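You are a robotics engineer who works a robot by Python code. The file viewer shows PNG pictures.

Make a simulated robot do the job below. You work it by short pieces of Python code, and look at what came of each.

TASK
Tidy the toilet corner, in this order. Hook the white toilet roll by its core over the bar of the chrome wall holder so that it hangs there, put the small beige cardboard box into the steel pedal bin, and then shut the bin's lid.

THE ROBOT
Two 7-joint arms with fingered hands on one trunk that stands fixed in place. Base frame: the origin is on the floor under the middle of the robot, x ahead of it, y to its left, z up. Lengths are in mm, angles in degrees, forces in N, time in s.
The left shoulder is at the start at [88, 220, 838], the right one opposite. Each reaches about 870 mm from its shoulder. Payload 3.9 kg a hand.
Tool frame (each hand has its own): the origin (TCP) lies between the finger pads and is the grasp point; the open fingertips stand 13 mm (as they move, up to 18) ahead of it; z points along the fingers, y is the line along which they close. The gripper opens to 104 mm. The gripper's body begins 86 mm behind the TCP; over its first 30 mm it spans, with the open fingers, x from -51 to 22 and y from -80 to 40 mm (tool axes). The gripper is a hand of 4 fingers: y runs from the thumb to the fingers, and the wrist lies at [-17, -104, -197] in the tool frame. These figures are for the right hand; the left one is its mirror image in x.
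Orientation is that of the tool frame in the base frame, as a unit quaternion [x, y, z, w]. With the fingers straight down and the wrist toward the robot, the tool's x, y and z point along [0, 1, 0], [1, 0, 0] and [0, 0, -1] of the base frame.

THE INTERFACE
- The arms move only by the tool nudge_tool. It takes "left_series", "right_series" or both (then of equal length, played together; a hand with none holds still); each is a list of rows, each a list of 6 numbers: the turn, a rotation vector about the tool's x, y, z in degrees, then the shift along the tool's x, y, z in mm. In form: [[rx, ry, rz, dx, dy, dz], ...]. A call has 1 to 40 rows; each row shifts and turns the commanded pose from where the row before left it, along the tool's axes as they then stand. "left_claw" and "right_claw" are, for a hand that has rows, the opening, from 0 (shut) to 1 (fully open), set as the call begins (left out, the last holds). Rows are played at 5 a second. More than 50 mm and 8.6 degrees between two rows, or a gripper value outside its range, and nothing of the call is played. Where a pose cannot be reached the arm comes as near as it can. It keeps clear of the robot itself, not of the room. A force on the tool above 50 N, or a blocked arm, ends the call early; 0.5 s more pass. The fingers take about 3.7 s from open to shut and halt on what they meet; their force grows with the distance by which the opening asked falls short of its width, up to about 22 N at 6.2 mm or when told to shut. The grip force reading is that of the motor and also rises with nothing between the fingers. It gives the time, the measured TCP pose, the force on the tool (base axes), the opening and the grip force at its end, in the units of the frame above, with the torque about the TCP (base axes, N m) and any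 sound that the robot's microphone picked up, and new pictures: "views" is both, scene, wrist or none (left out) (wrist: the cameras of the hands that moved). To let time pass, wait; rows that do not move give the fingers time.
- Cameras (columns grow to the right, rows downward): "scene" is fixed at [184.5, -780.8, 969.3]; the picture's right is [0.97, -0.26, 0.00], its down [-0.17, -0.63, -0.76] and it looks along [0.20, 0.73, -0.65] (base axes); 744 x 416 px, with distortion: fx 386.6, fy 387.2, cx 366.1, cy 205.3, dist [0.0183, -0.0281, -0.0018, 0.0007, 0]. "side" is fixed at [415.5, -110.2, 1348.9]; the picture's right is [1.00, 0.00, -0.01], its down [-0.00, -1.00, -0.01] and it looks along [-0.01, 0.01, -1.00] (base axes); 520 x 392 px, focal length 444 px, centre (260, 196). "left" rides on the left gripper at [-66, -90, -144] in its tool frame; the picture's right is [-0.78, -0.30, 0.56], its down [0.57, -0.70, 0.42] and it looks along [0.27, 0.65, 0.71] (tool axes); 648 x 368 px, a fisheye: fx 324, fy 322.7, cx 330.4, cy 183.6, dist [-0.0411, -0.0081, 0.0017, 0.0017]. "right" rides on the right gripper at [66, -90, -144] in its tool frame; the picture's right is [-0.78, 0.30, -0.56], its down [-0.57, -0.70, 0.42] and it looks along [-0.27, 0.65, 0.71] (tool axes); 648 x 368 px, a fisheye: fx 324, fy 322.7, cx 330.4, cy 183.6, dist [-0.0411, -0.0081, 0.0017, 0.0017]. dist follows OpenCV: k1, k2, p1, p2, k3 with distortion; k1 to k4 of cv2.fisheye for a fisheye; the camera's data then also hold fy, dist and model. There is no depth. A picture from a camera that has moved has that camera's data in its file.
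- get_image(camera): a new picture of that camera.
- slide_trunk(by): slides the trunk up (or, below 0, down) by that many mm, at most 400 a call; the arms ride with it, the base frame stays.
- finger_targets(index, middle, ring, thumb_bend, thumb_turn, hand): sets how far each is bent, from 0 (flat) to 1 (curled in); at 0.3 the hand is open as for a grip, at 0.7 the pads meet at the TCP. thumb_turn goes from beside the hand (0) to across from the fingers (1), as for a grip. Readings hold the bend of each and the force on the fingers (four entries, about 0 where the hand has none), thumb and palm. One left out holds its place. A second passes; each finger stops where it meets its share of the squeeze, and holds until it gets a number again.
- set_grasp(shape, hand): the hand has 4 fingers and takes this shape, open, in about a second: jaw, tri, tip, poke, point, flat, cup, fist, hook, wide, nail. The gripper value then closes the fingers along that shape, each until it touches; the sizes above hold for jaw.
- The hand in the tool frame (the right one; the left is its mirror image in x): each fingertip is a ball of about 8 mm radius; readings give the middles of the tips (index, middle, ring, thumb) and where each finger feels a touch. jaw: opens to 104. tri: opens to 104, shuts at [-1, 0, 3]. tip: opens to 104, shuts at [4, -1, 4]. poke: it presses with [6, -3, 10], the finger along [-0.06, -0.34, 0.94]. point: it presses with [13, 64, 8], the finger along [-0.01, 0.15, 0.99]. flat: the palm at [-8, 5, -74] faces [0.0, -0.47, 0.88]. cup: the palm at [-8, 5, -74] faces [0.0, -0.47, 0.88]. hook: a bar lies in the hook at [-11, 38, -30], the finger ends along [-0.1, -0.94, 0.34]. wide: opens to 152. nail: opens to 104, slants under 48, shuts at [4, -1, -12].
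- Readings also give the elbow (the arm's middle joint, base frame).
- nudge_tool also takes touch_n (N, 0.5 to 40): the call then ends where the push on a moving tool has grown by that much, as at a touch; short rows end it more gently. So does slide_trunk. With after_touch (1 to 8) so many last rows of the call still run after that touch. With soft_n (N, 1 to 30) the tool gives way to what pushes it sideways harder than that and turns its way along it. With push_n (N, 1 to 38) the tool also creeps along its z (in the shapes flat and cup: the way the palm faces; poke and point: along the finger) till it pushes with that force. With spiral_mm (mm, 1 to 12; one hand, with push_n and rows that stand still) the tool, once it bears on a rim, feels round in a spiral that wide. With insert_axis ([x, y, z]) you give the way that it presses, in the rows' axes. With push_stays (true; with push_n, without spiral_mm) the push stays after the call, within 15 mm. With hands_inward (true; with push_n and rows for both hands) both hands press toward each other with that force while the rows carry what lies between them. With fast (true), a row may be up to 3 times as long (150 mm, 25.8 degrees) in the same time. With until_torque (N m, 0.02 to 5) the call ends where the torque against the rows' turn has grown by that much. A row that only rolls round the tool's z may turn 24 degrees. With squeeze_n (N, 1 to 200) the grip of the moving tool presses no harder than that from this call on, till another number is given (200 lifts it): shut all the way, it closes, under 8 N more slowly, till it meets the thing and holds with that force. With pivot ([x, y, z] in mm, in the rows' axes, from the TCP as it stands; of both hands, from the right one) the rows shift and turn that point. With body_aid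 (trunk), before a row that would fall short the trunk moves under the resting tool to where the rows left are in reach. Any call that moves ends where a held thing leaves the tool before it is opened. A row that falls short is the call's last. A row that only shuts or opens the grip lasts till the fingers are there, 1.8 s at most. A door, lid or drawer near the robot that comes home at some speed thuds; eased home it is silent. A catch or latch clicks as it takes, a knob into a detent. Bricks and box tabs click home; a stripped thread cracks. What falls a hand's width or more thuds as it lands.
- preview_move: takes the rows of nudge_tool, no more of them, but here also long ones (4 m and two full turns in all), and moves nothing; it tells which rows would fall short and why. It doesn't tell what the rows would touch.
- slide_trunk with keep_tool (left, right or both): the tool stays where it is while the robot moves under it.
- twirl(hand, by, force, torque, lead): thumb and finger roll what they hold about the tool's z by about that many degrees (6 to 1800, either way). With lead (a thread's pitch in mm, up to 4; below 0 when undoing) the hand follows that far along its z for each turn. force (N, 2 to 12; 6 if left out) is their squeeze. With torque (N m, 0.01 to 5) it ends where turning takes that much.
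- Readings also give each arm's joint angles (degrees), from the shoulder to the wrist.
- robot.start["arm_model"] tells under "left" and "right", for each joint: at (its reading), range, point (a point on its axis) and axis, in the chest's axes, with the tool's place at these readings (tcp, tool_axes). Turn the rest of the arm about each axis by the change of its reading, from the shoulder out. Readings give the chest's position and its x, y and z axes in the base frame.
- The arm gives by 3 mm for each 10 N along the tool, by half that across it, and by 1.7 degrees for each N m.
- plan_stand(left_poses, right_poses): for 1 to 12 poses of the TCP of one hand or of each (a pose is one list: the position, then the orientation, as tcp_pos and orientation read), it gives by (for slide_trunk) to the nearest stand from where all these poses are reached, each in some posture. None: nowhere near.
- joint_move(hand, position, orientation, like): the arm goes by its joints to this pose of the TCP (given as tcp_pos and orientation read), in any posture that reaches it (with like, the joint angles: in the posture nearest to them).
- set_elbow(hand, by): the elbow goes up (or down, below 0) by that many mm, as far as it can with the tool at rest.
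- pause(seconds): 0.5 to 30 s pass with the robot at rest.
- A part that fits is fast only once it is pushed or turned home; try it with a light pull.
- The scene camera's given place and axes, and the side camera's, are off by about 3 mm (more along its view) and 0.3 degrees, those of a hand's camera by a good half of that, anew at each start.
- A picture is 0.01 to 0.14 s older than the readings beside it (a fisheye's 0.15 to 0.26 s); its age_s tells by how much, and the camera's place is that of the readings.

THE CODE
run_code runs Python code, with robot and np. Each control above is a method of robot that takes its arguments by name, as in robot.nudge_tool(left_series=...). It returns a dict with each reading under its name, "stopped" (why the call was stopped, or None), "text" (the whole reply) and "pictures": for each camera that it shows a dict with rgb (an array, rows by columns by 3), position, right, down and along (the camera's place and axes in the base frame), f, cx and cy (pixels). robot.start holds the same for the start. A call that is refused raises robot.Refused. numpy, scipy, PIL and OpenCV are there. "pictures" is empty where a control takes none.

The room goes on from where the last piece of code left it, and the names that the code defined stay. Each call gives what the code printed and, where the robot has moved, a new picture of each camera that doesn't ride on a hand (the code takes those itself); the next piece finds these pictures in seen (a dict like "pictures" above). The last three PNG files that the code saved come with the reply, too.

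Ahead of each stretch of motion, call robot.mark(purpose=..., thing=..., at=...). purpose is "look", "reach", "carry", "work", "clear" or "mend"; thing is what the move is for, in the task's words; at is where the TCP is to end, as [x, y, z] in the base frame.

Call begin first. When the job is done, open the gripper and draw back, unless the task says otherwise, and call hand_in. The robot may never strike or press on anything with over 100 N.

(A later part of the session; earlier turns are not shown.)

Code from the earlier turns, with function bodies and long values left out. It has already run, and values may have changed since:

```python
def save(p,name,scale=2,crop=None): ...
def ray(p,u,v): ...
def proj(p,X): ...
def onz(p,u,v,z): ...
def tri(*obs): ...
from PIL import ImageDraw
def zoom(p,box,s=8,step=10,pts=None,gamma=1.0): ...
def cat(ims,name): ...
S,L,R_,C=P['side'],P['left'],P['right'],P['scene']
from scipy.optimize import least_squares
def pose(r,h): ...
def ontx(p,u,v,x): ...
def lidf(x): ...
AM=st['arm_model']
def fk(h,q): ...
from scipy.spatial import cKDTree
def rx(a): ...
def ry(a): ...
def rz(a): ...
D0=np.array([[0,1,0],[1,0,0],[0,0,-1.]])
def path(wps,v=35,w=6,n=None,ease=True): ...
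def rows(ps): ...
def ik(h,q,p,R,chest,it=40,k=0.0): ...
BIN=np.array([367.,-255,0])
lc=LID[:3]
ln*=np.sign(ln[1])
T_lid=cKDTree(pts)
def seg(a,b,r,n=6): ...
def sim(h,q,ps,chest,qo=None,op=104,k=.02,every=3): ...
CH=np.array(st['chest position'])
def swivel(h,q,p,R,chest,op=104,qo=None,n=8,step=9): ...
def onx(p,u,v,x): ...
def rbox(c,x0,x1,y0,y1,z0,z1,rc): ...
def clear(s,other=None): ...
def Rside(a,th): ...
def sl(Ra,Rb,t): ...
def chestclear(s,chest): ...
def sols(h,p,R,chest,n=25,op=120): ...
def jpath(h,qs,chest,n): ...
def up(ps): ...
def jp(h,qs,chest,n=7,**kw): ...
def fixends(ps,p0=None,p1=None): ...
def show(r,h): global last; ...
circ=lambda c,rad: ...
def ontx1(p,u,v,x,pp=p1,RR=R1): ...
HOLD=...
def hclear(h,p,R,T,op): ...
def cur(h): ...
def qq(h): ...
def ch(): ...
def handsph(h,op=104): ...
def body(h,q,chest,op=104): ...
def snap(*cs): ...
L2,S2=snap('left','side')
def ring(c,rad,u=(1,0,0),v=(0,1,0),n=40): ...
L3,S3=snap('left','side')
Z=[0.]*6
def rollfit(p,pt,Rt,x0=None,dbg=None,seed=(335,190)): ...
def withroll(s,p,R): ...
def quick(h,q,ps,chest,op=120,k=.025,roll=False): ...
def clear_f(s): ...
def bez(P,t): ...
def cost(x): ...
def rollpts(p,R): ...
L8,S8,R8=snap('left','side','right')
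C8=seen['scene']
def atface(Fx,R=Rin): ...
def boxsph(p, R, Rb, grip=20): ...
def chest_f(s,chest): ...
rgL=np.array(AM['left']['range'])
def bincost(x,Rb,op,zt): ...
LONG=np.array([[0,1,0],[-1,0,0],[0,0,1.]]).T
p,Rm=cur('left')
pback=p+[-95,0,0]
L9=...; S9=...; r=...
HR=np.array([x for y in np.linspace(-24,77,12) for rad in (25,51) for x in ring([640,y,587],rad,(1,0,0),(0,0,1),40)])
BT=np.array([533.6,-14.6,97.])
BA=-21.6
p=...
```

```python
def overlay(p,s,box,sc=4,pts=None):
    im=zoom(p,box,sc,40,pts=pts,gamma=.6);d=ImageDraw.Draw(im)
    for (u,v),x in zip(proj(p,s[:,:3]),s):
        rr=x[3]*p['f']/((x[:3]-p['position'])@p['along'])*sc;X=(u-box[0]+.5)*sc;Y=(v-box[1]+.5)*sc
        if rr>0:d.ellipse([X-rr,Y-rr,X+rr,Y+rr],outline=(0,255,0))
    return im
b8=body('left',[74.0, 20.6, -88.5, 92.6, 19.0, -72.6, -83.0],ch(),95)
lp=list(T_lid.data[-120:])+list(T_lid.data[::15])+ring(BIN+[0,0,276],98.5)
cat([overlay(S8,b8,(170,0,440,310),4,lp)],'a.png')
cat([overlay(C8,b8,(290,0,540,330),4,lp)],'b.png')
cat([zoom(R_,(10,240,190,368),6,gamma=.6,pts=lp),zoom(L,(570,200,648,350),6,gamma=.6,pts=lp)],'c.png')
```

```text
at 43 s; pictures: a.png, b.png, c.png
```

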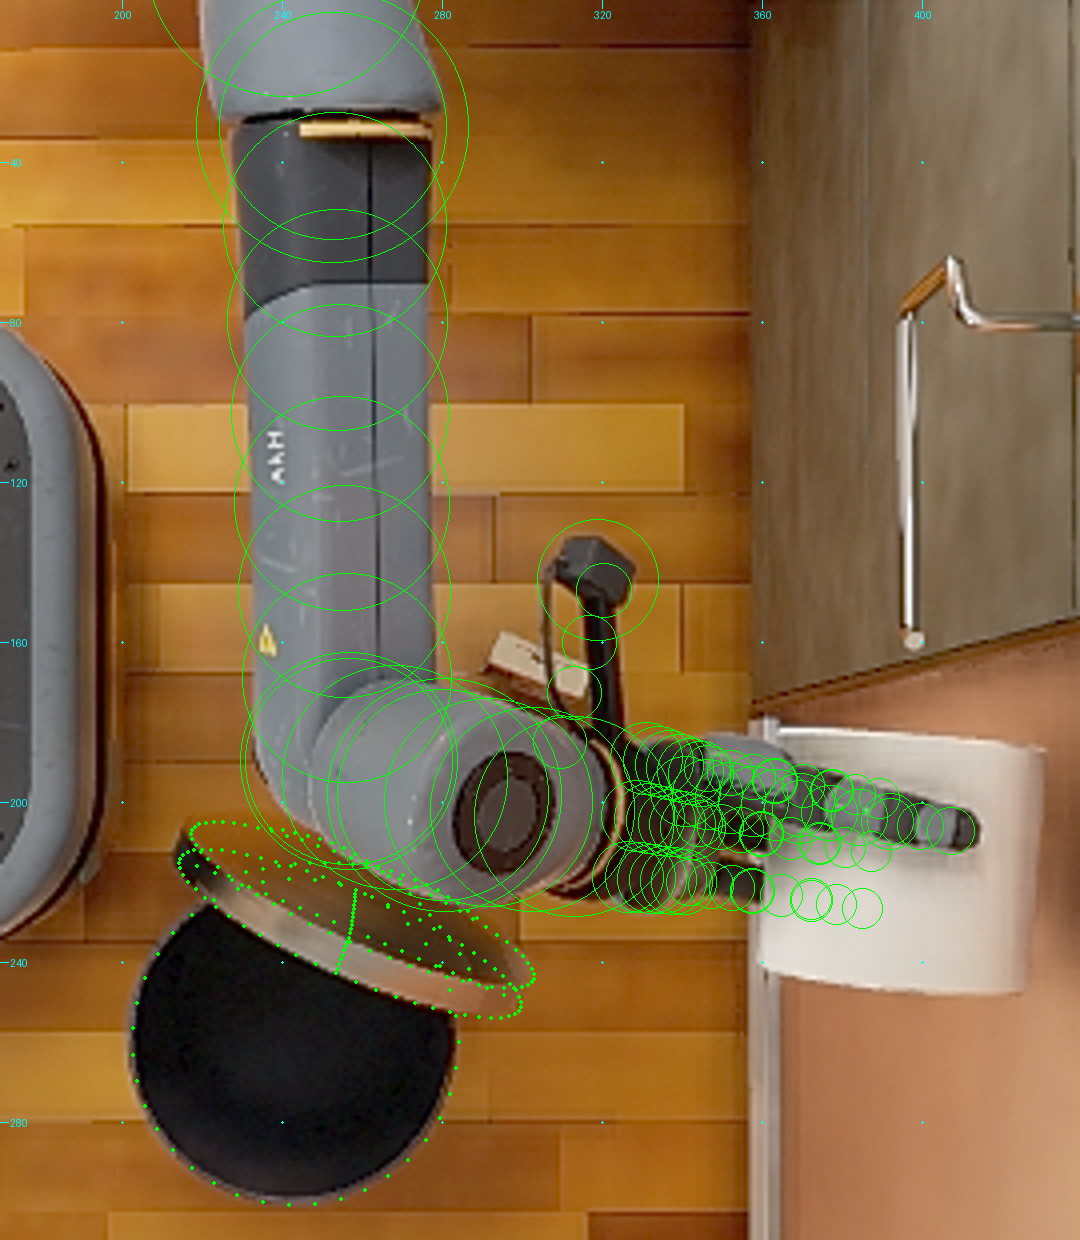

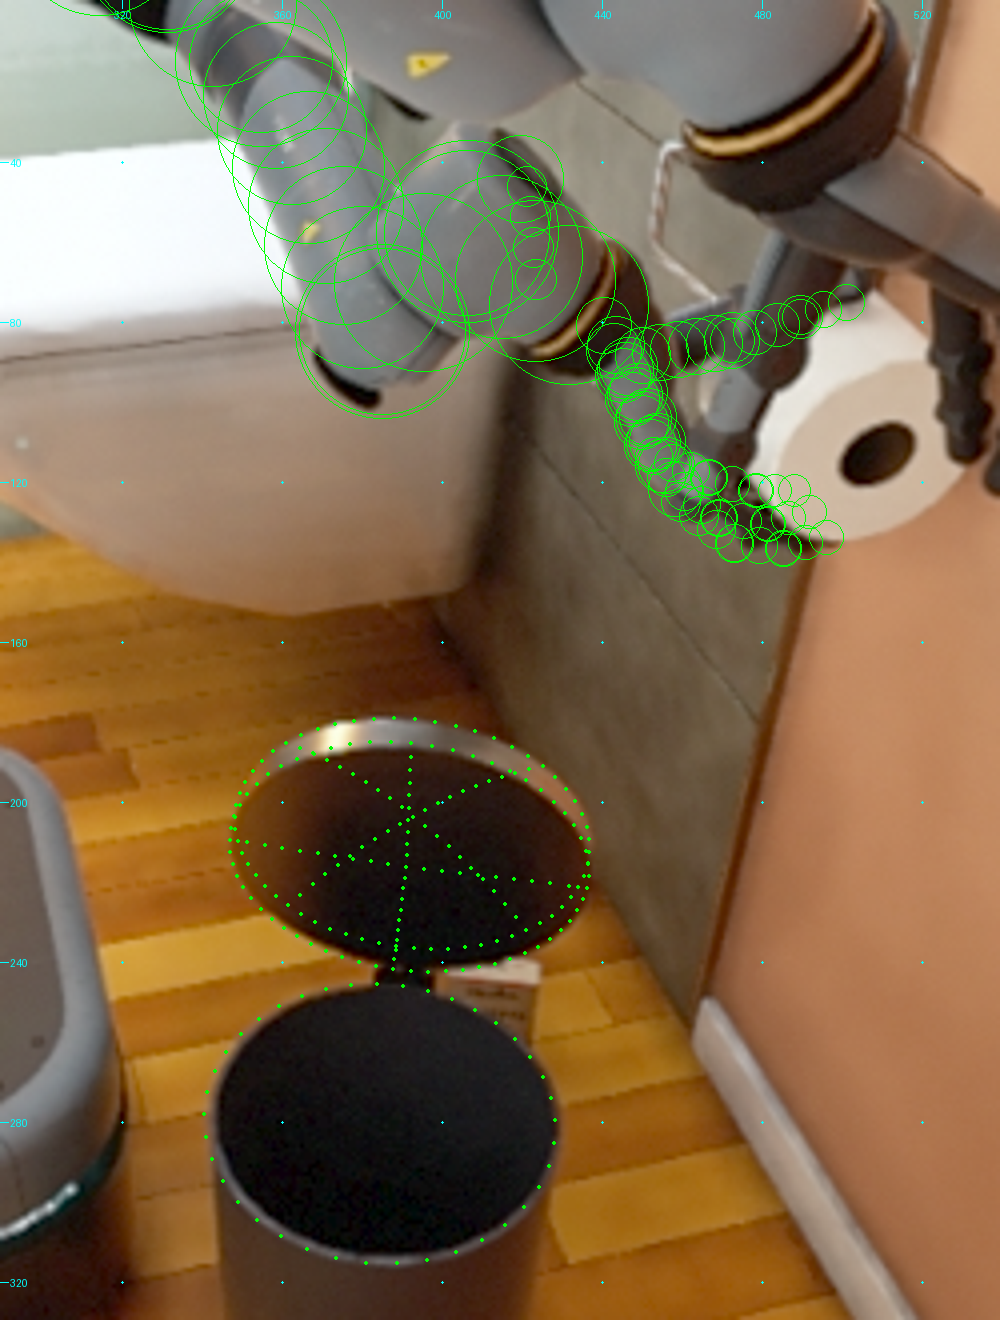

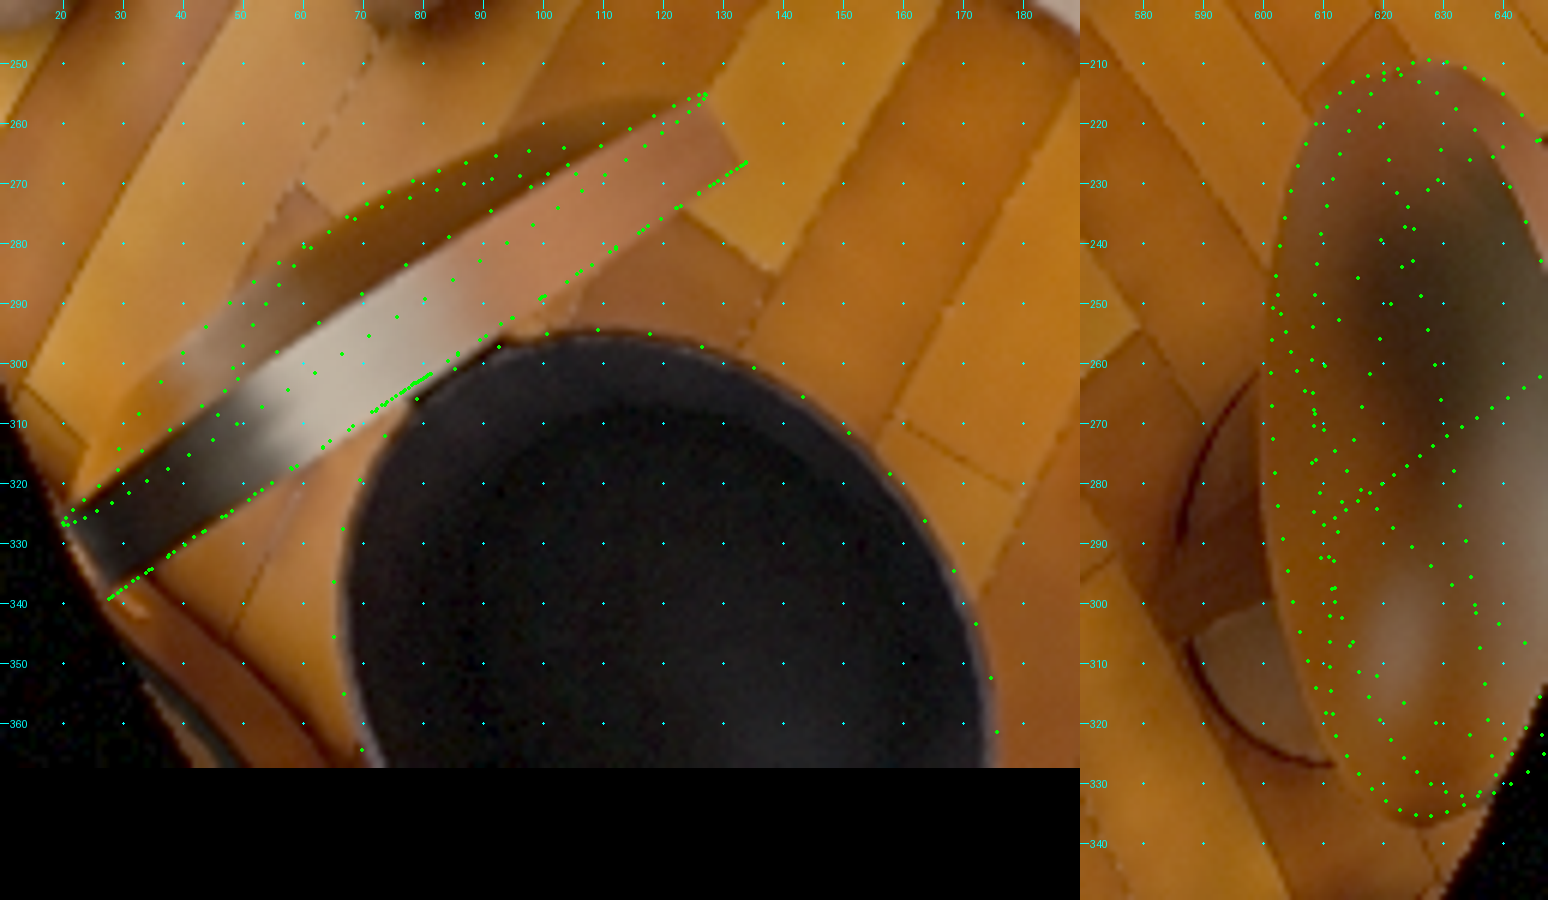

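```python
def fkb(h,Q):
    m=AM[h];n=len(Q);Rm=np.tile(np.eye(3),(n,1,1));t=np.zeros((n,3));pts=[];ax=[]
    for i in range(7):
        p=np.array(m['point'][i]);a=np.array(m['axis'][i]);a=a/np.linalg.norm(a)
        pts.append(Rm@p+t);ax.append(Rm@a)
        K=np.array([[0,-a[2],a[1]],[a[2],0,-a[0]],[-a[1],a[0],0]]);an=np.radians(Q[:,i]-m['at'][i])[:,None,None]
        Ri=np.eye(3)+np.sin(an)*K+(1-np.cos(an))*(K@K)
        t=t+np.einsum('nij,nj->ni',Rm,p-Ri@p);Rm=Rm@Ri
    return Rm@np.array(m['tcp'])+t,Rm@np.array(m['tool_axes']).T,np.stack(pts,1),np.stack(ax,1)
def toolsph(h,op,extra=None):
    s=np.vstack([handsph(h,op),[[17 if h=='left' else -17,-114,-210,38]]])
    return s if extra is None else np.vstack([s,extra])
def bodyb(h,Q,chest,ts_):
    t,Rm,pts,ax=fkb(h,Q)
    c=np.einsum('nij,kj->nki',Rm,ts_[:,:3])+t[:,None]
    fe=pts[:,4]+ax[:,4]*np.sum((pts[:,5]-pts[:,4])*ax[:,4],1)[:,None]
    cs=[c];rs=[ts_[:,3]]
    for a,b,r_,n in ((pts[:,2]*.8+pts[:,3]*.2,pts[:,3],50,5),(pts[:,3],pts[:,4],46,3),(pts[:,4],fe,38,10),(fe,pts[:,5],42,3)):
        u=np.linspace(0,1,n)[None,:,None];cs.append(a[:,None]*(1-u)+b[:,None]*u);rs.append(np.full(n,r_))
    return np.concatenate(cs,1)+chest,np.concatenate(rs),t+chest,Rm
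def cyl(dr,dz):return np.minimum(np.maximum(dr,dz),0)+np.hypot(np.maximum(dr,0),np.maximum(dz,0))
def sdfs(c,chest):
    sh=c.shape[:-1];c=c.reshape(-1,3);o={}
    d=c-lc;n_=d@ln;rr=np.sqrt(np.maximum((d**2).sum(1)-n_**2,0))
    o['lid']=np.minimum(cyl(rr-101,np.abs(n_-9.5)-9.5),cyl(rr-65,np.abs(n_-20)-18))
    rb=np.hypot(c[:,0]-BIN[0],c[:,1]-BIN[1]);o['bin']=np.hypot(rb-96.5,np.maximum(c[:,2]-275,0))-2.5
    o['wall']=698-c[:,0];o['base']=rbox(c,-230,232,-212,212,0,245,90)
    o['wc']=np.minimum.reduce([rbox(c,150,800,372,740,390,497,70),rbox(c,210,800,390,720,280,390,90)])
    o['hold']=np.minimum(cyl(np.hypot(c[:,0]-640,c[:,2]-587)-55,np.abs(c[:,1]-27)-52),rbox(c,634,700,-48,100,598,705,1))
    o['chest']=rbox(c-chest,-120,130,-140,140,-170,160,40)
    return {k:v.reshape(sh) for k,v in o.items()}
MARG=dict(lid=38,bin=20,wall=45,base=45,wc=50,hold=35,chest=28)
def optpath(h,Q0,chest,ts_,free_end=None,marg=MARG,nfev=60,extra=None):
    Q0=np.array(Q0,float);N=len(Q0);rg=np.array(AM[h]['range'])
    def full(x):
        Q=Q0.copy();Q[1:N if free_end else N-1]=x.reshape(-1,7);return Q
    def f(x):
        Q=full(x);Qa=np.empty((2*N-1,7));Qa[::2]=Q;Qa[1::2]=(Q[1:]+Q[:-1])/2
        c,r_,t,Rm=bodyb(h,Qa,chest,ts_);o=sdfs(c,chest)
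        out=[np.diff(Q,axis=0).ravel()/15,np.diff(Q,2,axis=0).ravel()/8,np.diff(t[::2],axis=0).ravel()/45,np.diff(t[::2],2,axis=0).ravel()/30,np.diff(Rm[::2],axis=0).ravel()*3]
        for k in o: out.append(np.sqrt((np.maximum(0,marg[k]-(o[k]-r_))**2).sum(1)+1e-6)/3)
        out+=[np.maximum(0,rg[:,0]+10-Q).ravel(),np.maximum(0,Q-rg[:,1]+10).ravel(),np.maximum(0,Q[:,5]+30)/2]
        if free_end: out.append(free_end(Q[-1],t[-1],Rm[-1]))
        if extra: out.append(extra(Qa,t,Rm))
        return np.concatenate(out)
    s=least_squares(f,Q0[1:N if free_end else N-1].ravel(),max_nfev=nfev,diff_step=None)
    return full(s.x)
def report(h,Q,chest,ts_,every=1):
    c,r_,t,Rm=bodyb(h,np.array(Q,float),chest,ts_);o=sdfs(c,chest)
    for i in range(len(Q)):
        if i%every==0 or i==len(Q)-1:print(t[i].round(),np.round(Q[i]),'z',Rm[i][:,2].round(2),{k:int((v[i]-r_).min()) for k,v in o.items() if (v[i]-r_).min()<70})
    print('min',{k:int((v-r_).min()) for k,v in o.items()})
def track(h,q,ps,chest,k=.025):
    out=[]
    for p,R in ps:
        q,e=ik(h,q,p,R,chest,16,k);out.append(q)
        if e>3:print('short',p.round(),e)
    return np.array(out)
THB=20;DZ=160;CB=ch()-[0,0,DZ]
Rb=rz(BA-90)@D0@ry(THB);bl=np.array([np.cos(np.radians(BA)),np.sin(np.radians(BA)),0])
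pb=BT-[0,0,20]+bl*5
print(Rb.round(2),Rb.T@(BT-pb))
bs=np.array([np.r_[Rb.T@(BT+bl*a-[0,0,d]-pb),16] for a in (-25,0,25) for d in np.linspace(10,87,5)])
TS=toolsph('left',45,bs)
qb,e=ik('left',[28,5,-35,52,62,-55,-103],pb+[0,0,40],Rb,CB,40,0)
qe=np.array([50,-9,-102,69,21,-55,29.]);pe,Re,_,_=fk('left',qe);pe=np.array([352,-258,180.])
w=path([(pb+[0,0,40],Rb),(np.array([420,-10,300.]),Rb),(np.array([250,-80,410.]),sl(Rb,Re,.6)),(np.array([255,-190,410.]),Re),(np.array([335,-265,385.]),Re),(np.array([345,-265,290.]),Re),(pe,Re)],n=15,ease=False)
Q0=track('left',qb,w,CB)
def endc(q,t,R):
    b=bs[:,:3]@R.T+t
    return np.r_[(b[:,2].min()-12-95)/4,np.maximum(0,np.linalg.norm(b[:,:2]-BIN[:2],axis=1)-58)]
import time;t0=time.time()
QB=optpath('left',Q0,CB,TS,endc,nfev=40);print(time.time()-t0)
report('left',QB,CB,TS)
```

```text
[[ 0.87 -0.37  0.32]
 [-0.35 -0.93 -0.13]
 [ 0.34  0.   -0.94]] [  2.14193976   0.         -20.50395313]
short [308. -30. 381.] 14.9277041307459
short [266. -58. 403.] 4.066042093271896
5.4792234897613525
[538. -16. 117.] [ 26.   9. -36.  66.  60. -60. -96.] z [ 0.32 -0.13 -0.94] {'chest': 53}
[503. -10. 146.] [ 19.  13. -36.  81.  57. -65. -87.] z [ 0.27 -0.12 -0.95] {'wc': 60, 'chest': 58}
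[467.  -4. 177.] [ 13.  16. -36.  95.  52. -70. -78.] z [ 0.25 -0.09 -0.96] {'wc': 50, 'chest': 63}
[430.   1. 206.] [  8.  18. -37. 107.  46. -76. -71.] z [ 0.24 -0.04 -0.97] {'wc': 52, 'chest': 67}
[395.   3. 234.] [  4.  19. -41. 117.  38. -81. -65.] z [ 0.27  0.03 -0.96] {'wc': 59, 'chest': 69}
[363.   1. 261.] [  2.  19. -46. 125.  30. -88. -61.] z [ 0.31  0.11 -0.94] {'lid': 61, 'wc': 65}
[334.  -6. 286.] [  4.  19. -53. 130.  25. -95. -60.] z [ 0.37  0.15 -0.92] {'lid': 45, 'base': 62, 'wc': 63, 'chest': 54}
[309. -23. 312.] [   9.   19.  -60.  134.   25. -102.  -60.] z [ 0.43  0.15 -0.89] {'lid': 38, 'base': 47, 'wc': 52, 'chest': 38}
[286. -52. 340.] [  18.   17.  -65.  135.   31. -106.  -57.] z [ 0.46  0.1  -0.88] {'lid': 38, 'base': 44, 'wc': 49, 'chest': 38}
[251. -92. 363.] [  25.   13.  -68.  134.   40. -105.  -48.] z [ 0.39  0.05 -0.92] {'lid': 39, 'base': 44, 'chest': 27}
[ 235. -150.  375.] [  31.    5.  -69.  127.   43. -101.  -35.] z [ 0.29  0.06 -0.96] {'lid': 46, 'bin': 53, 'base': 50, 'chest': 27}
[ 261. -205.  382.] [ 39.  -1. -72. 117.  37. -95. -23.] z [ 0.34  0.11 -0.93] {'lid': 43, 'bin': 23, 'base': 61, 'chest': 30}
[ 314. -244.  376.] [ 47.  -5. -76. 106.  26. -89. -11.] z [ 0.47  0.17 -0.86] {'lid': 55, 'bin': 19, 'chest': 33}
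[ 348. -259.  332.] [ 49.  -6. -83.  95.  16. -82.   1.] z [ 0.52  0.24 -0.82] {'lid': 47, 'bin': 38, 'chest': 32}
[ 361. -254.  261.] [ 48.  -7. -90.  85.  11. -74.  14.] z [ 0.49  0.31 -0.82] {'lid': 44, 'bin': 27, 'chest': 29}
[ 372. -240.  181.] [ 45.  -8. -96.  71.   9. -66.  28.] z [ 0.39  0.35 -0.85] {'lid': 34, 'bin': 17, 'base': 43, 'chest': 24}
min {'lid': 34, 'bin': 17, 'wall': 125, 'base': 43, 'wc': 49, 'hold': 176, 'chest': 24}
at 43 s; pictures: none, as the robot has not moved
```

```python
def q2path(h,Q,chest,**kw):
    t,Rm,_,_=fkb(h,np.array(Q));return path([(p+chest,R) for p,R in zip(t,Rm)],**kw)
psF=q2path('left',QB,CB,v=35,w=6)
for k in (0,.03):
    Qt=track('left',qb,psF,CB,k);report('left',Qt,CB,TS,5)
rb_=body('right',qq('right'),CB)
c,r_,_,_=bodyb('left',Qt,CB,TS);print('other',(np.linalg.norm(c[:,:,None]-rb_[:,:3],axis=3)-r_[:,None]-rb_[:,3]).min())
TS0=toolsph('left',110)
pab=pb+[-22,6,85+DZ]
psG=path([cur('left'),(np.array([495,15,470.]),sl(cur('left')[1],Rb,.55)),(pab,Rb)],v=30,w=6.3)
for k in (0,.03):
    Qt=track('left',qq('left'),psG,ch(),k);report('left',Qt,ch(),toolsph('left',150),3)
for dz in (50,100,160):report('left',Qt[-1:],ch()-[0,0,dz],TS0)
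allp=psG[::2]+[(p+[0,0,DZ],R) for p,R in [(pb,Rb)]+psF[::2]+[psF[-1]]]
print(len(allp),robot.preview_move(left_series=rows(allp))['text'])
```

```text
[538. -16. 117.] [ 26.   8. -35.  66.  59. -60. -97.] z [ 0.32 -0.13 -0.94] {'chest': 51}
[473.  -5. 171.] [ 14.  15. -35.  93.  52. -70. -80.] z [ 0.25 -0.1  -0.96] {'wc': 54, 'chest': 61}
[351.  -1. 272.] [  4.  21. -50. 128.  29. -89. -59.] z [ 0.34  0.13 -0.93] {'lid': 55, 'wc': 52}
[277. -62. 347.] [  17.   14.  -66.  135.   31. -108.  -58.] z [ 0.45  0.09 -0.89] {'lid': 37, 'base': 43, 'wc': 66, 'chest': 32}
[ 252. -194.  380.] [  21.   -9.  -69.  116.   25. -105.  -38.] z [ 0.32  0.1  -0.94] {'lid': 42, 'bin': 26, 'base': 59, 'chest': 2}
[ 337. -255.  353.] [ 28. -14. -73.  96.   3. -88. -22.] z [ 0.51  0.21 -0.83] {'lid': 51, 'bin': 27, 'chest': -3}
[ 366. -247.  216.] [ 23. -14. -78.  73. -11. -70.   1.] z [ 0.44  0.33 -0.83] {'lid': 38, 'bin': 21, 'chest': -10}
[ 372. -240.  181.] [ 22. -14. -78.  66. -13. -65.   7.] z [ 0.39  0.35 -0.85] {'lid': 37, 'bin': 17, 'base': 43, 'chest': -13}
min {'lid': 37, 'bin': 17, 'wall': 125, 'base': 43, 'wc': 45, 'hold': 176, 'chest': -13}
[538. -16. 117.] [ 26.   9. -36.  66.  60. -59. -96.] z [ 0.32 -0.13 -0.94] {'chest': 53}
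[473.  -5. 171.] [ 17.  21. -41.  94.  58. -65. -76.] z [ 0.25 -0.1  -0.96] {'wc': 24}
[351.  -1. 272.] [ 14.  33. -57. 129.  36. -81. -48.] z [ 0.34  0.13 -0.93] {'lid': 55, 'wc': -14}
[277. -62. 347.] [ 35.  25. -72. 137.  44. -96. -44.] z [ 0.45  0.09 -0.89] {'lid': 37, 'base': 43, 'wc': 18, 'chest': 37}
[ 252. -194.  380.] [ 51.   6. -75. 121.  49. -86. -16.] z [ 0.32  0.1  -0.94] {'lid': 42, 'bin': 26, 'base': 59, 'chest': 29}
[ 337. -255.  353.] [ 63.  -1. -85. 102.  30. -79.   8.] z [ 0.51  0.21 -0.83] {'lid': 51, 'bin': 27, 'chest': 49}
[ 366. -247.  216.] [ 53.  -7. -97.  79.  14. -69.  27.] z [ 0.44  0.33 -0.83] {'lid': 31, 'bin': 21, 'chest': 32}
[ 372. -240.  181.] [ 48.  -8. -98.  72.  11. -66.  30.] z [ 0.39  0.35 -0.85] {'lid': 32, 'bin': 17, 'base': 43, 'chest': 26}
min {'lid': 31, 'bin': 17, 'wall': 125, 'base': 43, 'wc': -21, 'hold': 176, 'chest': 26}
other 114.15790021750294
[545.  41. 588.] [ 61.  51. -92. 128.   4. -78. -76.] z [ 0.99 -0.1   0.  ] {'hold': 69}
[534.  37. 573.] [ 60.  50. -90. 128.   9. -78. -72.] z [ 0.99 -0.04 -0.1 ] {'hold': 66}
[515.  30. 541.] [ 56.  48. -85. 128.  19. -76. -65.] z [ 0.95  0.04 -0.29] {'hold': 56}
[500.  22. 504.] [ 51.  47. -80. 126.  28. -71. -60.] z [ 0.87  0.08 -0.49] {'hold': 55}
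[495.  13. 461.] [ 47.  46. -76. 121.  37. -62. -57.] z [ 0.74  0.08 -0.67] {}
[499.   4. 409.] [ 43.  43. -73. 111.  49. -52. -58.] z [ 0.58  0.03 -0.81] {'lid': 66}
[510.  -5. 352.] [ 41.  38. -70.  96.  68. -43. -67.] z [ 0.41 -0.07 -0.91] {'lid': 62, 'hold': 61}
[516. -10. 322.] [ 40.  34. -68.  86.  80. -41. -76.] z [ 0.32 -0.13 -0.94] {'lid': 60, 'hold': 59}
min {'lid': 60, 'bin': 106, 'wall': 146, 'base': 240, 'wc': 100, 'hold': 54, 'chest': 103}
[545.  41. 588.] [ 61.  51. -92. 127.   4. -78. -77.] z [ 0.99 -0.1   0.  ] {'hold': 69}
[534.  37. 573.] [ 57.  49. -88. 128.   9. -79. -74.] z [ 0.99 -0.04 -0.1 ] {'hold': 66}
[515.  30. 541.] [ 52.  47. -82. 128.  18. -77. -68.] z [ 0.95  0.04 -0.29] {'hold': 56}
[500.  22. 504.] [ 48.  46. -77. 126.  27. -72. -62.] z [ 0.87  0.08 -0.49] {'hold': 55}
[495.  13. 461.] [ 43.  45. -72. 120.  37. -64. -59.] z [ 0.74  0.08 -0.67] {}
[499.   4. 409.] [ 40.  42. -69. 111.  49. -54. -61.] z [ 0.58  0.03 -0.81] {'lid': 66}
[510.  -5. 352.] [ 38.  36. -66.  96.  66. -46. -69.] z [ 0.41 -0.07 -0.91] {'lid': 62, 'hold': 61}
[516. -10. 322.] [ 37.  32. -63.  86.  77. -44. -77.] z [ 0.32 -0.13 -0.94] {'lid': 60, 'hold': 59}
min {'lid': 60, 'bin': 106, 'wall': 146, 'base': 240, 'wc': 92, 'hold': 54, 'chest': 99}
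[516. -10. 272.] [ 37.  32. -63.  86.  77. -44. -77.] z [ 0.32 -0.13 -0.94] {'wc': 45}
min {'lid': 83, 'bin': 114, 'wall': 149, 'base': 235, 'wc': 45, 'hold': 86, 'chest': 99}
[516. -10. 222.] [ 37.  32. -63.  86.  77. -44. -77.] z [ 0.32 -0.13 -0.94] {'wc': 4}
min {'lid': 97, 'bin': 112, 'wall': 149, 'base': 210, 'wc': 4, 'hold': 121, 'chest': 99}
[516. -10. 162.] [ 37.  32. -63.  86.  77. -44. -77.] z [ 0.32 -0.13 -0.94] {'wc': -10}
min {'lid': 122, 'bin': 112, 'wall': 149, 'base': 192, 'wc': -10, 'hold': 169, 'chest': 99}
30 every row is in reach
left fingertips at the last pose, as now bent (base frame): [[379.0, -324.0, 326.0], [403.0, -320.0, 338.0], [424.0, -317.0, 353.0], [340.0, -169.0, 375.0]]
at 43 s; pictures: scene, side
```

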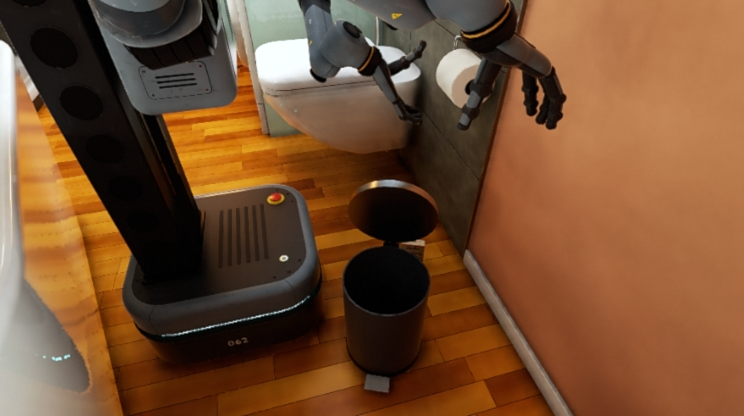

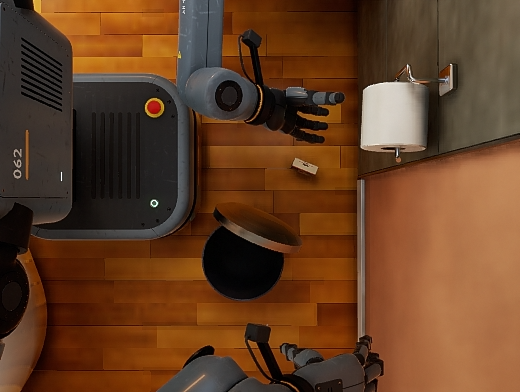

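```python
DZ=145
pab=pb+[0,0,DZ]
psG=path([cur('left'),(np.array([495,12,440.]),sl(cur('left')[1],Rb,.6)),(pab,Rb)],v=30,w=6.3)
for k in (0,.03):
    Qt=track('left',qq('left'),psG,ch(),k);report('left',Qt,ch(),toolsph('left',150),5)
for dz in (100,145):report('left',Qt[-1:],ch()-[0,0,dz],TS0)
robot.mark(purpose='reach',thing='small beige cardboard box',at=[float(x) for x in pb])
r=robot.nudge_tool(left_series=rows(psG),left_claw=.42,squeeze_n=6);show(r,'left')
for dz in (0,100,145):report('left',[qq('left')],ch()-[0,0,dz],TS0)
La,Sa=snap('left','side')
bt=np.array([-bl[1],bl[0],0])
bp=[BT+bl*a*35+bt*b*12-[0,0,d] for a in (-1,1) for b in (-1,1) for d in (0,97)]
cat([zoom(La,(0,0,648,368),2,40,pts=bp,gamma=.7)],'a.png')
```

```text
[545.  41. 588.] [ 61.  51. -92. 128.   4. -78. -76.] z [ 0.99 -0.1   0.  ] {'hold': 69}
[520.  32. 551.] [ 57.  49. -86. 128.  16. -77. -68.] z [ 0.97  0.02 -0.23] {'hold': 59}
[497.  19. 482.] [ 49.  47. -79. 124.  31. -67. -58.] z [ 0.82  0.08 -0.56] {'hold': 61}
[503.   3. 374.] [ 42.  40. -75. 105.  47. -48. -60.] z [ 0.59  0.03 -0.81] {'lid': 61}
[533. -14. 244.] [ 42.  22. -71.  64.  88. -36. -92.] z [ 0.36 -0.1  -0.93] {}
[538. -16. 222.] [  42.   14.  -66.   49.   96.  -40. -104.] z [ 0.32 -0.13 -0.94] {'chest': 69}
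min {'lid': 56, 'bin': 98, 'wall': 124, 'base': 226, 'wc': 101, 'hold': 54, 'chest': 69}
[545.  41. 588.] [ 61.  51. -92. 127.   4. -78. -77.] z [ 0.99 -0.1   0.  ] {'hold': 69}
[520.  32. 551.] [ 54.  48. -84. 128.  15. -78. -70.] z [ 0.97  0.02 -0.23] {'hold': 59}
[497.  19. 482.] [ 46.  45. -75. 123.  30. -69. -61.] z [ 0.82  0.08 -0.56] {'hold': 61}
[503.   3. 374.] [ 39.  39. -71. 105.  46. -51. -62.] z [ 0.59  0.03 -0.81] {'lid': 61}
[533. -14. 244.] [ 39.  20. -66.  63.  83. -39. -93.] z [ 0.36 -0.1  -0.93] {}
[538. -16. 222.] [  39.   13.  -60.   49.   90.  -42. -104.] z [ 0.32 -0.13 -0.94] {'chest': 65}
min {'lid': 56, 'bin': 98, 'wall': 124, 'base': 226, 'wc': 93, 'hold': 54, 'chest': 65}
[538. -16. 122.] [  39.   13.  -60.   49.   90.  -42. -104.] z [ 0.32 -0.13 -0.94] {'chest': 65}
min {'lid': 155, 'bin': 121, 'wall': 127, 'base': 200, 'wc': 83, 'hold': 170, 'chest': 65}
[538. -16.  77.] [  39.   13.  -60.   49.   90.  -42. -104.] z [ 0.32 -0.13 -0.94] {'chest': 65}
min {'lid': 170, 'bin': 121, 'wall': 127, 'base': 164, 'wc': 82, 'hold': 211, 'chest': 65}
t 48.2 stopped None chest [0.6, 0.0, 827.3]
{'tcp_pos': [537.9, -15.4, 222.1], 'orientation': [0.968, -0.183, 0.169, 0.032], 'contact_force': [-0.6, -0.1, 0.5], 'moment': [-0.02, 0.02, 0.0], 'opening': 64.8, 'gripper_force': 0.2, 'shape': 'wide', 'bend': [0.46, 0.45, 0.45, 0.45, 0.99], 'finger forces': [0.0, 0.0, 0.0, 0.0, 0.0, 0.1], 'fingertips': [[-10.6, 39.9, 3.4], [11.1, 39.5, 4.2], [32.8, 40.6, -0.1], [0.9, -41.4, 2.8]], 'joint angles': [41.2, 14.0, -64.4, 49.3, 94.3, -40.3, -103.9], 'elbow': [282.3, 242.3, 620.2], "joints allow a turn about the tool's z of": [20.0, -70.0]}
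{'trunk travel left (down, up)': [-281.0, 659.0]}
[539. -16. 222.] [  41.   14.  -64.   49.   94.  -40. -104.] z [ 0.32 -0.13 -0.94] {'chest': 68}
min {'lid': 103, 'bin': 121, 'wall': 126, 'base': 231, 'wc': 129, 'hold': 88, 'chest': 68}
[539. -16. 122.] [  41.   14.  -64.   49.   94.  -40. -104.] z [ 0.32 -0.13 -0.94] {'chest': 68}
min {'lid': 155, 'bin': 121, 'wall': 126, 'base': 208, 'wc': 82, 'hold': 170, 'chest': 68}
[539. -16.  77.] [  41.   14.  -64.   49.   94.  -40. -104.] z [ 0.32 -0.13 -0.94] {'chest': 68}
min {'lid': 170, 'bin': 121, 'wall': 126, 'base': 172, 'wc': 80, 'hold': 210, 'chest': 68}
at 48 s; pictures: scene, side, a.png
```

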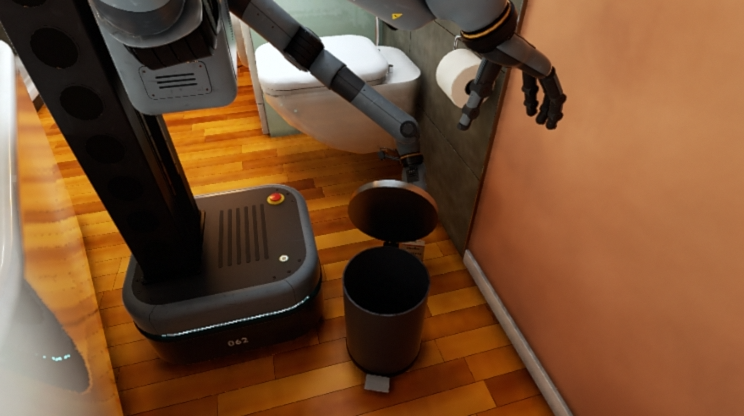

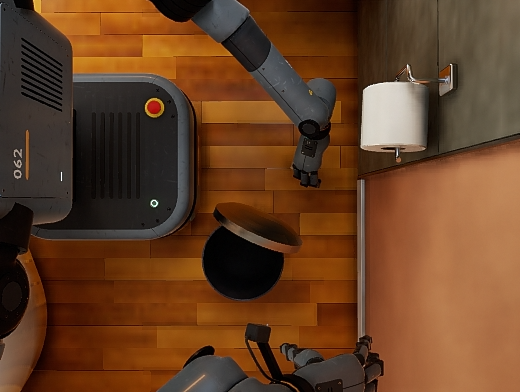

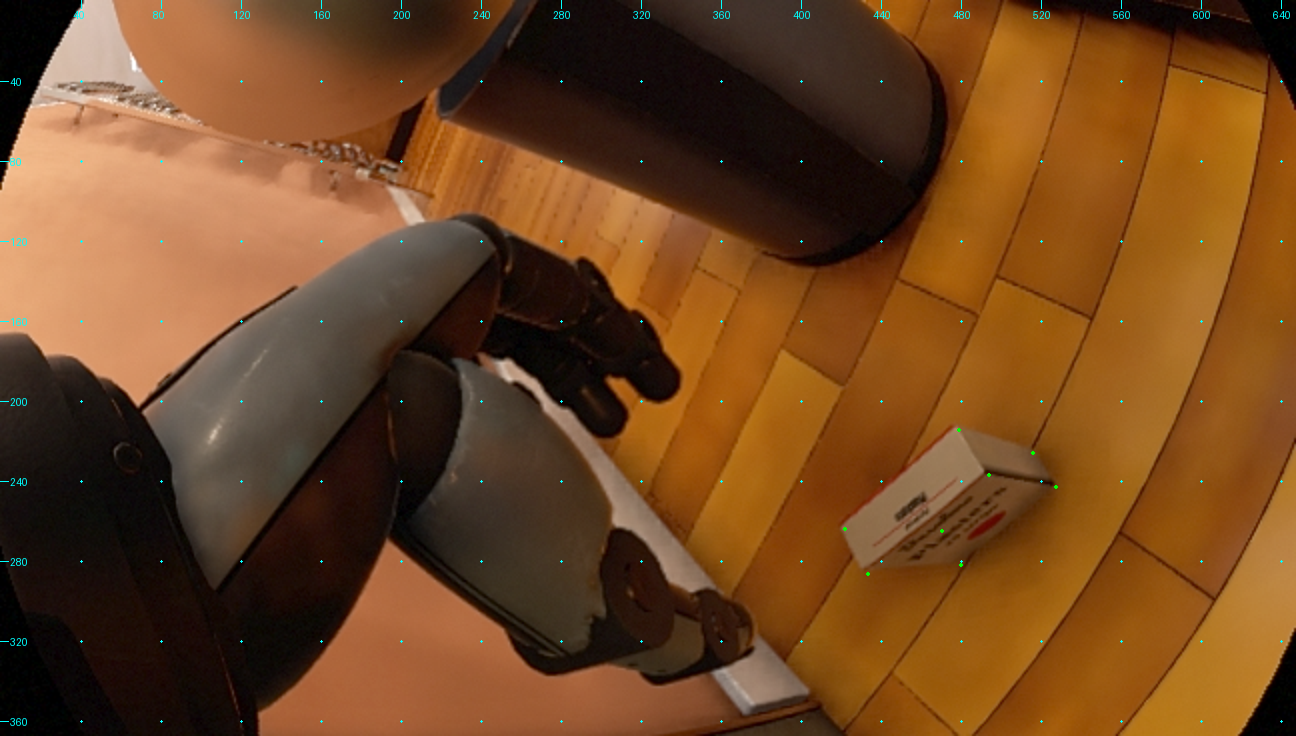

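```python
r=robot.slide_trunk(by=-147);show(r,'left')
p,Rm=cur('left');tgt=BT-[0,0,22]-bl*1
print(tgt-p)
if r['stopped'] is None and np.linalg.norm(tgt-p)<12:
    r=robot.nudge_tool(left_series=rows([(p,Rm),(tgt,Rm)])+[Z]*9,left_claw=0,squeeze_n=6);show(r,'left')
Lb,=snap('left')
cat([zoom(Lb,(0,0,648,368),2,40,pts=bp,gamma=.7)],'a.png')
```

```text
t 50.6 stopped None chest [0.1, -0.4, 681.1]
{'tcp_pos': [538.7, -15.3, 76.0], 'orientation': [0.968, -0.183, 0.169, 0.031], 'contact_force': [-1.0, -0.3, 0.1], 'moment': [0.03, -0.02, 0.02], 'opening': 64.8, 'gripper_force': 0.0, 'shape': 'wide', 'bend': [0.46, 0.45, 0.45, 0.45, 0.99], 'finger forces': [0.0, 0.0, 0.0, 0.0, 0.0, 0.0], 'fingertips': [[-10.6, 39.9, 3.4], [11.1, 39.5, 4.2], [32.8, 40.6, -0.1], [0.9, -41.4, 2.8]], 'joint angles': [41.5, 14.2, -65.0, 49.4, 94.6, -40.0, -103.7], 'elbow': [282.8, 243.6, 477.9]}
{'trunk travel left (down, up)': [-134.0, 806.0]}
[-6.02977649  1.06812455 -1.        ]
t 53.0 stopped None chest [0.1, -0.4, 681.1]
{'tcp_pos': [532.9, -14.4, 74.0], 'orientation': [0.968, -0.183, 0.17, 0.032], 'contact_force': [0.8, 0.7, 0.4], 'mean force': [-0.17, 0.02, -0.01], 'moment': [0.0, 0.0, -0.01], 'opening': 19.1, 'gripper_force': 6.0, 'shape': 'wide', 'bend': [0.64, 0.64, 0.65, 0.61, 1.0], 'finger forces': [3.5, 1.3, 1.3, 0.0, 6.3, 0.1], 'fingertips': [[-7.6, 15.7, 3.5], [10.6, 15.5, 3.3], [31.2, 14.1, 1.3], [-0.2, -21.4, 3.1]], 'touch': [[-9.2, 10.3, 3.7], [10.4, 9.1, 4.4], [30.2, 7.8, 1.0], [0.6, -14.7, 2.7]], 'joint angles': [40.5, 15.6, -65.7, 52.2, 93.6, -39.3, -102.1], 'elbow': [278.5, 250.0, 474.9], "joints allow a turn about the tool's z of": [30.0, -70.0]}
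{'trunk travel left (down, up)': [-134.0, 806.0]}
at 53 s; pictures: scene, side, a.png
```

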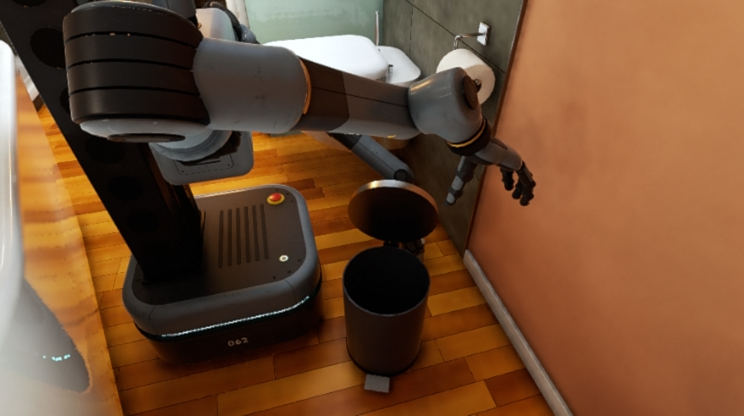

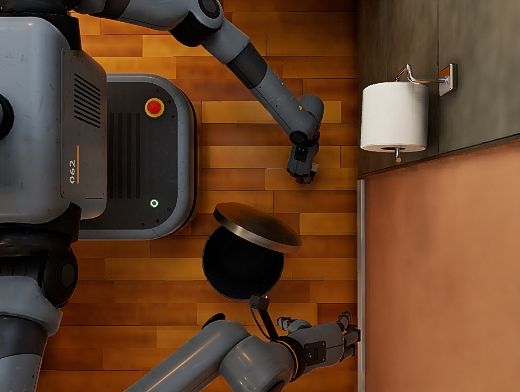

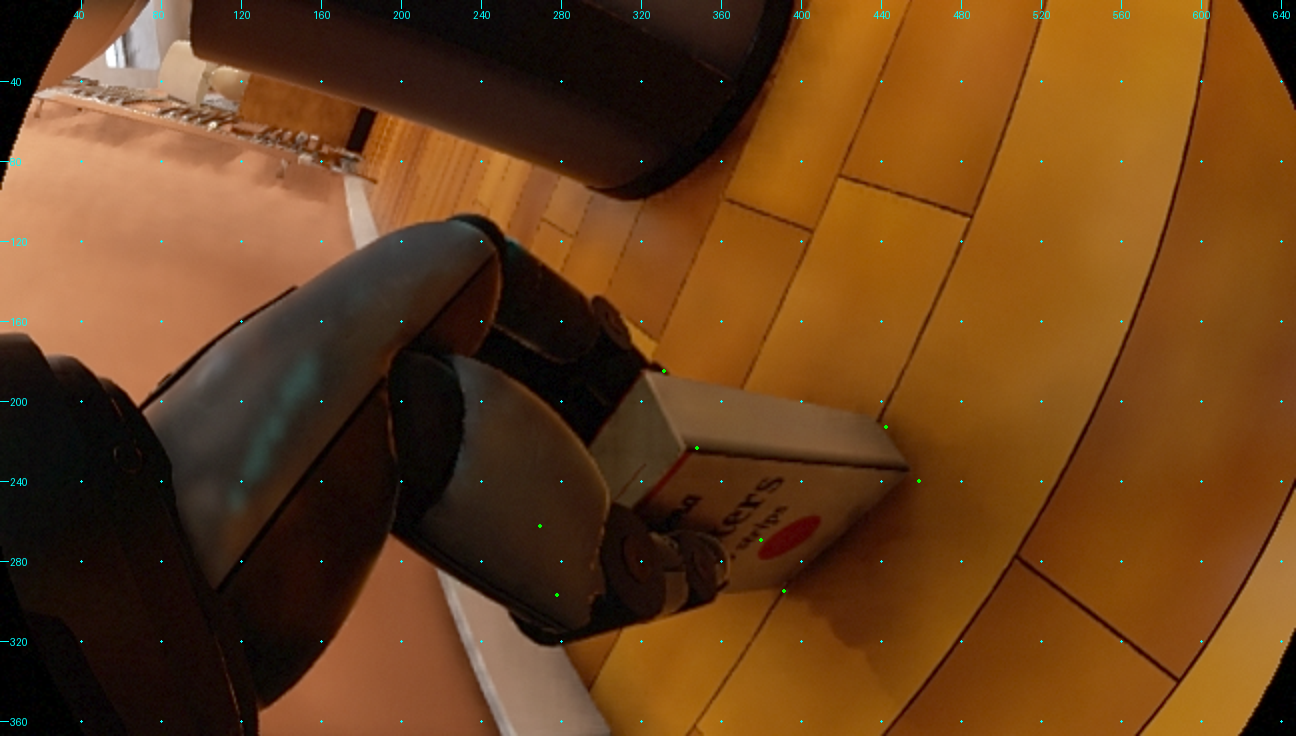

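```python
pb,Rb=cur('left');qb=qq('left');c0=ch()
bs=np.array([np.r_[Rb.T@(BT+bl*(a+2)-[0,0,d]-pb),16] for a in (-25,0,25) for d in np.linspace(10,87,5)])
TS=toolsph('left',45,bs)
def ik2(h,q,p,R,chest,k):
    # tracking with the body kept clear
    q,e=ik(h,q,p,R,chest,16,k)
    for i in range(12):
        c,r_,_,_=bodyb(h,q[None],chest,TS);d=(sdfs(c,chest)['chest']-r_).min()
        if d>12:break
        t,Rm,pts,ax=fk(h,q);J=np.vstack([np.cross(ax,t-pts).T/300,ax.T]);nv=np.linalg.svd(J)[2][-1];nv*=np.sign(nv[0])
        q,e=ik(h,q+nv*3,p,R,chest,6,0)
    return q,e
def track(h,q,ps,chest,k=.015):
    out=[]
    for p,R in ps:
        q,e=ik2(h,q,p,R,chest,k);out.append(q)
        if e>3:print('short',p.round(),e)
    return np.array(out)
res={}
for lift in (110,140):
    CB=c0+[0,0,lift]
    w=[(pb+[0,0,lift],Rb)]+[(p+[0,0,max(0,60-i*8)],R) for i,(p,R) in enumerate(psF)][5::3]+[psF[-1]]
    w=path(w,n=14,ease=False)
    Q0=track('left',qb,w,CB);Q0[0]=qb
    Q=optpath('left',Q0,CB,TS,endc,nfev=50,extra=lambda Qa,t,Rm:np.maximum(0,38-Qa[:,3]))
    print(lift);report('left',Q,CB,TS)
    ps=q2path('left',Q,CB,v=35,w=6)
    for k in (0,.03):
        Qt=track('left',qb,ps,CB,k);report('left',Qt,CB,TS,50)
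    res[lift]=Q
```

```text
short [ 372. -240.  181.] 36.69182539339482
110
[532. -15. 185.] [  40.   16.  -66.   52.   94.  -39. -102.] z [ 0.32 -0.12 -0.94] {}
[487. -12. 210.] [ 38.  24. -71.  73.  78. -43. -84.] z [ 0.29 -0.05 -0.96] {'wc': 68}
[438.  -7. 240.] [ 37.  32. -76.  91.  64. -48. -69.] z [ 0.31  0.02 -0.95] {'lid': 68, 'wc': 55}
[387.  -4. 273.] [ 37.  37. -80. 106.  53. -54. -57.] z [ 0.34  0.08 -0.94] {'lid': 51, 'wc': 57}
[339.  -8. 308.] [ 37.  39. -83. 118.  45. -61. -49.] z [ 0.37  0.11 -0.92] {'lid': 43, 'wc': 60}
[297. -27. 340.] [ 37.  37. -85. 125.  40. -68. -43.] z [ 0.39  0.12 -0.91] {'lid': 41, 'base': 52, 'wc': 56}
[259. -62. 360.] [ 36.  31. -87. 127.  39. -73. -38.] z [ 0.36  0.1  -0.93] {'lid': 38, 'base': 45, 'wc': 49, 'chest': 44}
[ 235. -106.  366.] [ 35.  23. -87. 123.  38. -74. -33.] z [ 0.31  0.09 -0.95] {'lid': 40, 'base': 44, 'wc': 58, 'chest': 27}
[ 237. -153.  369.] [ 35.  15. -86. 116.  35. -74. -27.] z [ 0.3   0.09 -0.95] {'lid': 44, 'bin': 41, 'base': 47, 'chest': 27}
[ 259. -195.  377.] [ 38.   8. -86. 109.  30. -73. -20.] z [ 0.36  0.1  -0.93] {'lid': 38, 'bin': 20, 'base': 59, 'chest': 30}
[ 291. -227.  382.] [ 41.   3. -88. 101.  23. -71. -11.] z [ 0.43  0.13 -0.89] {'lid': 47, 'bin': 26, 'chest': 44}
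[ 318. -247.  368.] [ 46.  -1. -91.  93.  16. -68.   3.] z [ 0.47  0.17 -0.86] {'lid': 58, 'bin': 23, 'chest': 40}
[ 334. -252.  330.] [ 49.  -4. -99.  84.  12. -63.  20.] z [ 0.47  0.22 -0.85] {'lid': 43, 'bin': 28, 'chest': 36}
[ 342. -247.  273.] [  52.   -8. -108.   72.    9.  -57.   42.] z [ 0.42  0.25 -0.87] {'lid': 38, 'bin': 31, 'chest': 29}
[ 350. -233.  203.] [  50.  -15. -120.   54.    9.  -50.   66.] z [ 0.32  0.27 -0.91] {'lid': 32, 'bin': 16, 'base': 58, 'chest': 14}
min {'lid': 32, 'bin': 16, 'wall': 123, 'base': 44, 'wc': 49, 'hold': 122, 'chest': 14}
[532. -15. 185.] [  41.   16.  -66.   52.   94.  -39. -102.] z [ 0.32 -0.12 -0.94] {}
[ 350. -233.  203.] [  42.  -13. -112.   53.    2.  -50.   58.] z [ 0.32  0.27 -0.91] {'lid': 32, 'bin': 16, 'base': 58, 'chest': 12}
min {'lid': 32, 'bin': 16, 'wall': 123, 'base': 45, 'wc': 65, 'hold': 122, 'chest': 12}
[532. -15. 185.] [  40.   15.  -64.   52.   92.  -40. -102.] z [ 0.32 -0.12 -0.94] {}
[ 350. -233.  203.] [  42.  -13. -112.   53.    2.  -50.   59.] z [ 0.32  0.27 -0.91] {'lid': 32, 'bin': 16, 'base': 58, 'chest': 12}
min {'lid': 32, 'bin': 16, 'wall': 123, 'base': 45, 'wc': 43, 'hold': 122, 'chest': 12}
short [ 372. -240.  181.] 164.57194001949216
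140
[532. -15. 215.] [  40.   16.  -66.   52.   94.  -39. -102.] z [ 0.32 -0.12 -0.94] {}
[491. -12. 222.] [ 37.  23. -70.  69.  79. -38. -84.] z [ 0.3  -0.07 -0.95] {}
[445.  -7. 239.] [ 33.  30. -75.  85.  62. -39. -67.] z [ 0.31 -0.   -0.95] {}
[395.  -3. 263.] [ 31.  35. -79.  99.  46. -45. -53.] z [ 0.35  0.07 -0.93] {'lid': 57, 'wc': 63}
[347.  -5. 294.] [ 31.  37. -83. 111.  36. -55. -45.] z [ 0.4   0.13 -0.91] {'lid': 46, 'wc': 65}
[304. -23. 327.] [ 32.  35. -87. 118.  32. -65. -43.] z [ 0.42  0.14 -0.89] {'lid': 40, 'base': 53, 'wc': 67}
[265. -57. 355.] [ 33.  30. -88. 121.  34. -72. -42.] z [ 0.41  0.12 -0.91] {'lid': 38, 'base': 44, 'wc': 67, 'chest': 62}
[ 235. -104.  368.] [ 33.  21. -88. 118.  36. -75. -40.] z [ 0.36  0.09 -0.93] {'lid': 42, 'base': 47, 'chest': 40}
[ 218. -157.  372.] [ 32.  12. -88. 112.  34. -74. -34.] z [ 0.31  0.09 -0.95] {'lid': 63, 'bin': 52, 'base': 47, 'chest': 31}
[ 199. -208.  374.] [ 32.   4. -91. 105.  29. -72. -26.] z [ 0.31  0.08 -0.95] {'bin': 45, 'base': 50, 'chest': 27}
[ 170. -246.  375.] [ 36.  -3. -99. 100.  22. -68. -13.] z [ 0.38  0.04 -0.92] {'bin': 61, 'base': 53, 'chest': 29}
[ 133. -268.  377.] [  48.   -8. -111.  100.   13.  -61.    2.] z [ 0.51 -0.11 -0.85] {'base': 60, 'chest': 27}
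[ 102. -271.  380.] [  65.  -13. -122.  101.    5.  -52.   12.] z [ 0.58 -0.35 -0.73] {'base': 69, 'chest': 26}
[ 140. -278.  328.] [  68.  -14. -125.   91.   11.  -36.   -2.] z [ 0.55 -0.44 -0.71] {'base': 44, 'chest': 25}
[ 372. -204.  168.] [ 24.  -3. -90.  44.  40.  10. -50.] z [ 0.51 -0.34 -0.79] {'lid': 15, 'bin': -14, 'base': 13, 'chest': 21}
min {'lid': 15, 'bin': -14, 'wall': 123, 'base': 13, 'wc': 63, 'hold': 99, 'chest': 21}
[532. -15. 215.] [  41.   16.  -66.   52.   94.  -39. -102.] z [ 0.32 -0.12 -0.94] {}
[ 372. -204.  168.] [ 21.  -5. -85.  38.  17.  13. -34.] z [ 0.51 -0.34 -0.79] {'lid': 15, 'bin': -14, 'base': 13, 'chest': 12}
min {'lid': 9, 'bin': -17, 'wall': 123, 'base': -5, 'wc': 70, 'hold': 99, 'chest': 12}
[532. -15. 215.] [  40.   15.  -64.   52.   92.  -40. -102.] z [ 0.32 -0.12 -0.94] {}
[ 372. -204.  168.] [ 24.  -3. -90.  43.  35.  11. -46.] z [ 0.51 -0.34 -0.79] {'lid': 15, 'bin': -14, 'base': 13, 'chest': 19}
min {'lid': 9, 'bin': -17, 'wall': 123, 'base': -5, 'wc': 56, 'hold': 99, 'chest': 16}
at 53 s; pictures: none, as the robot has not moved
```

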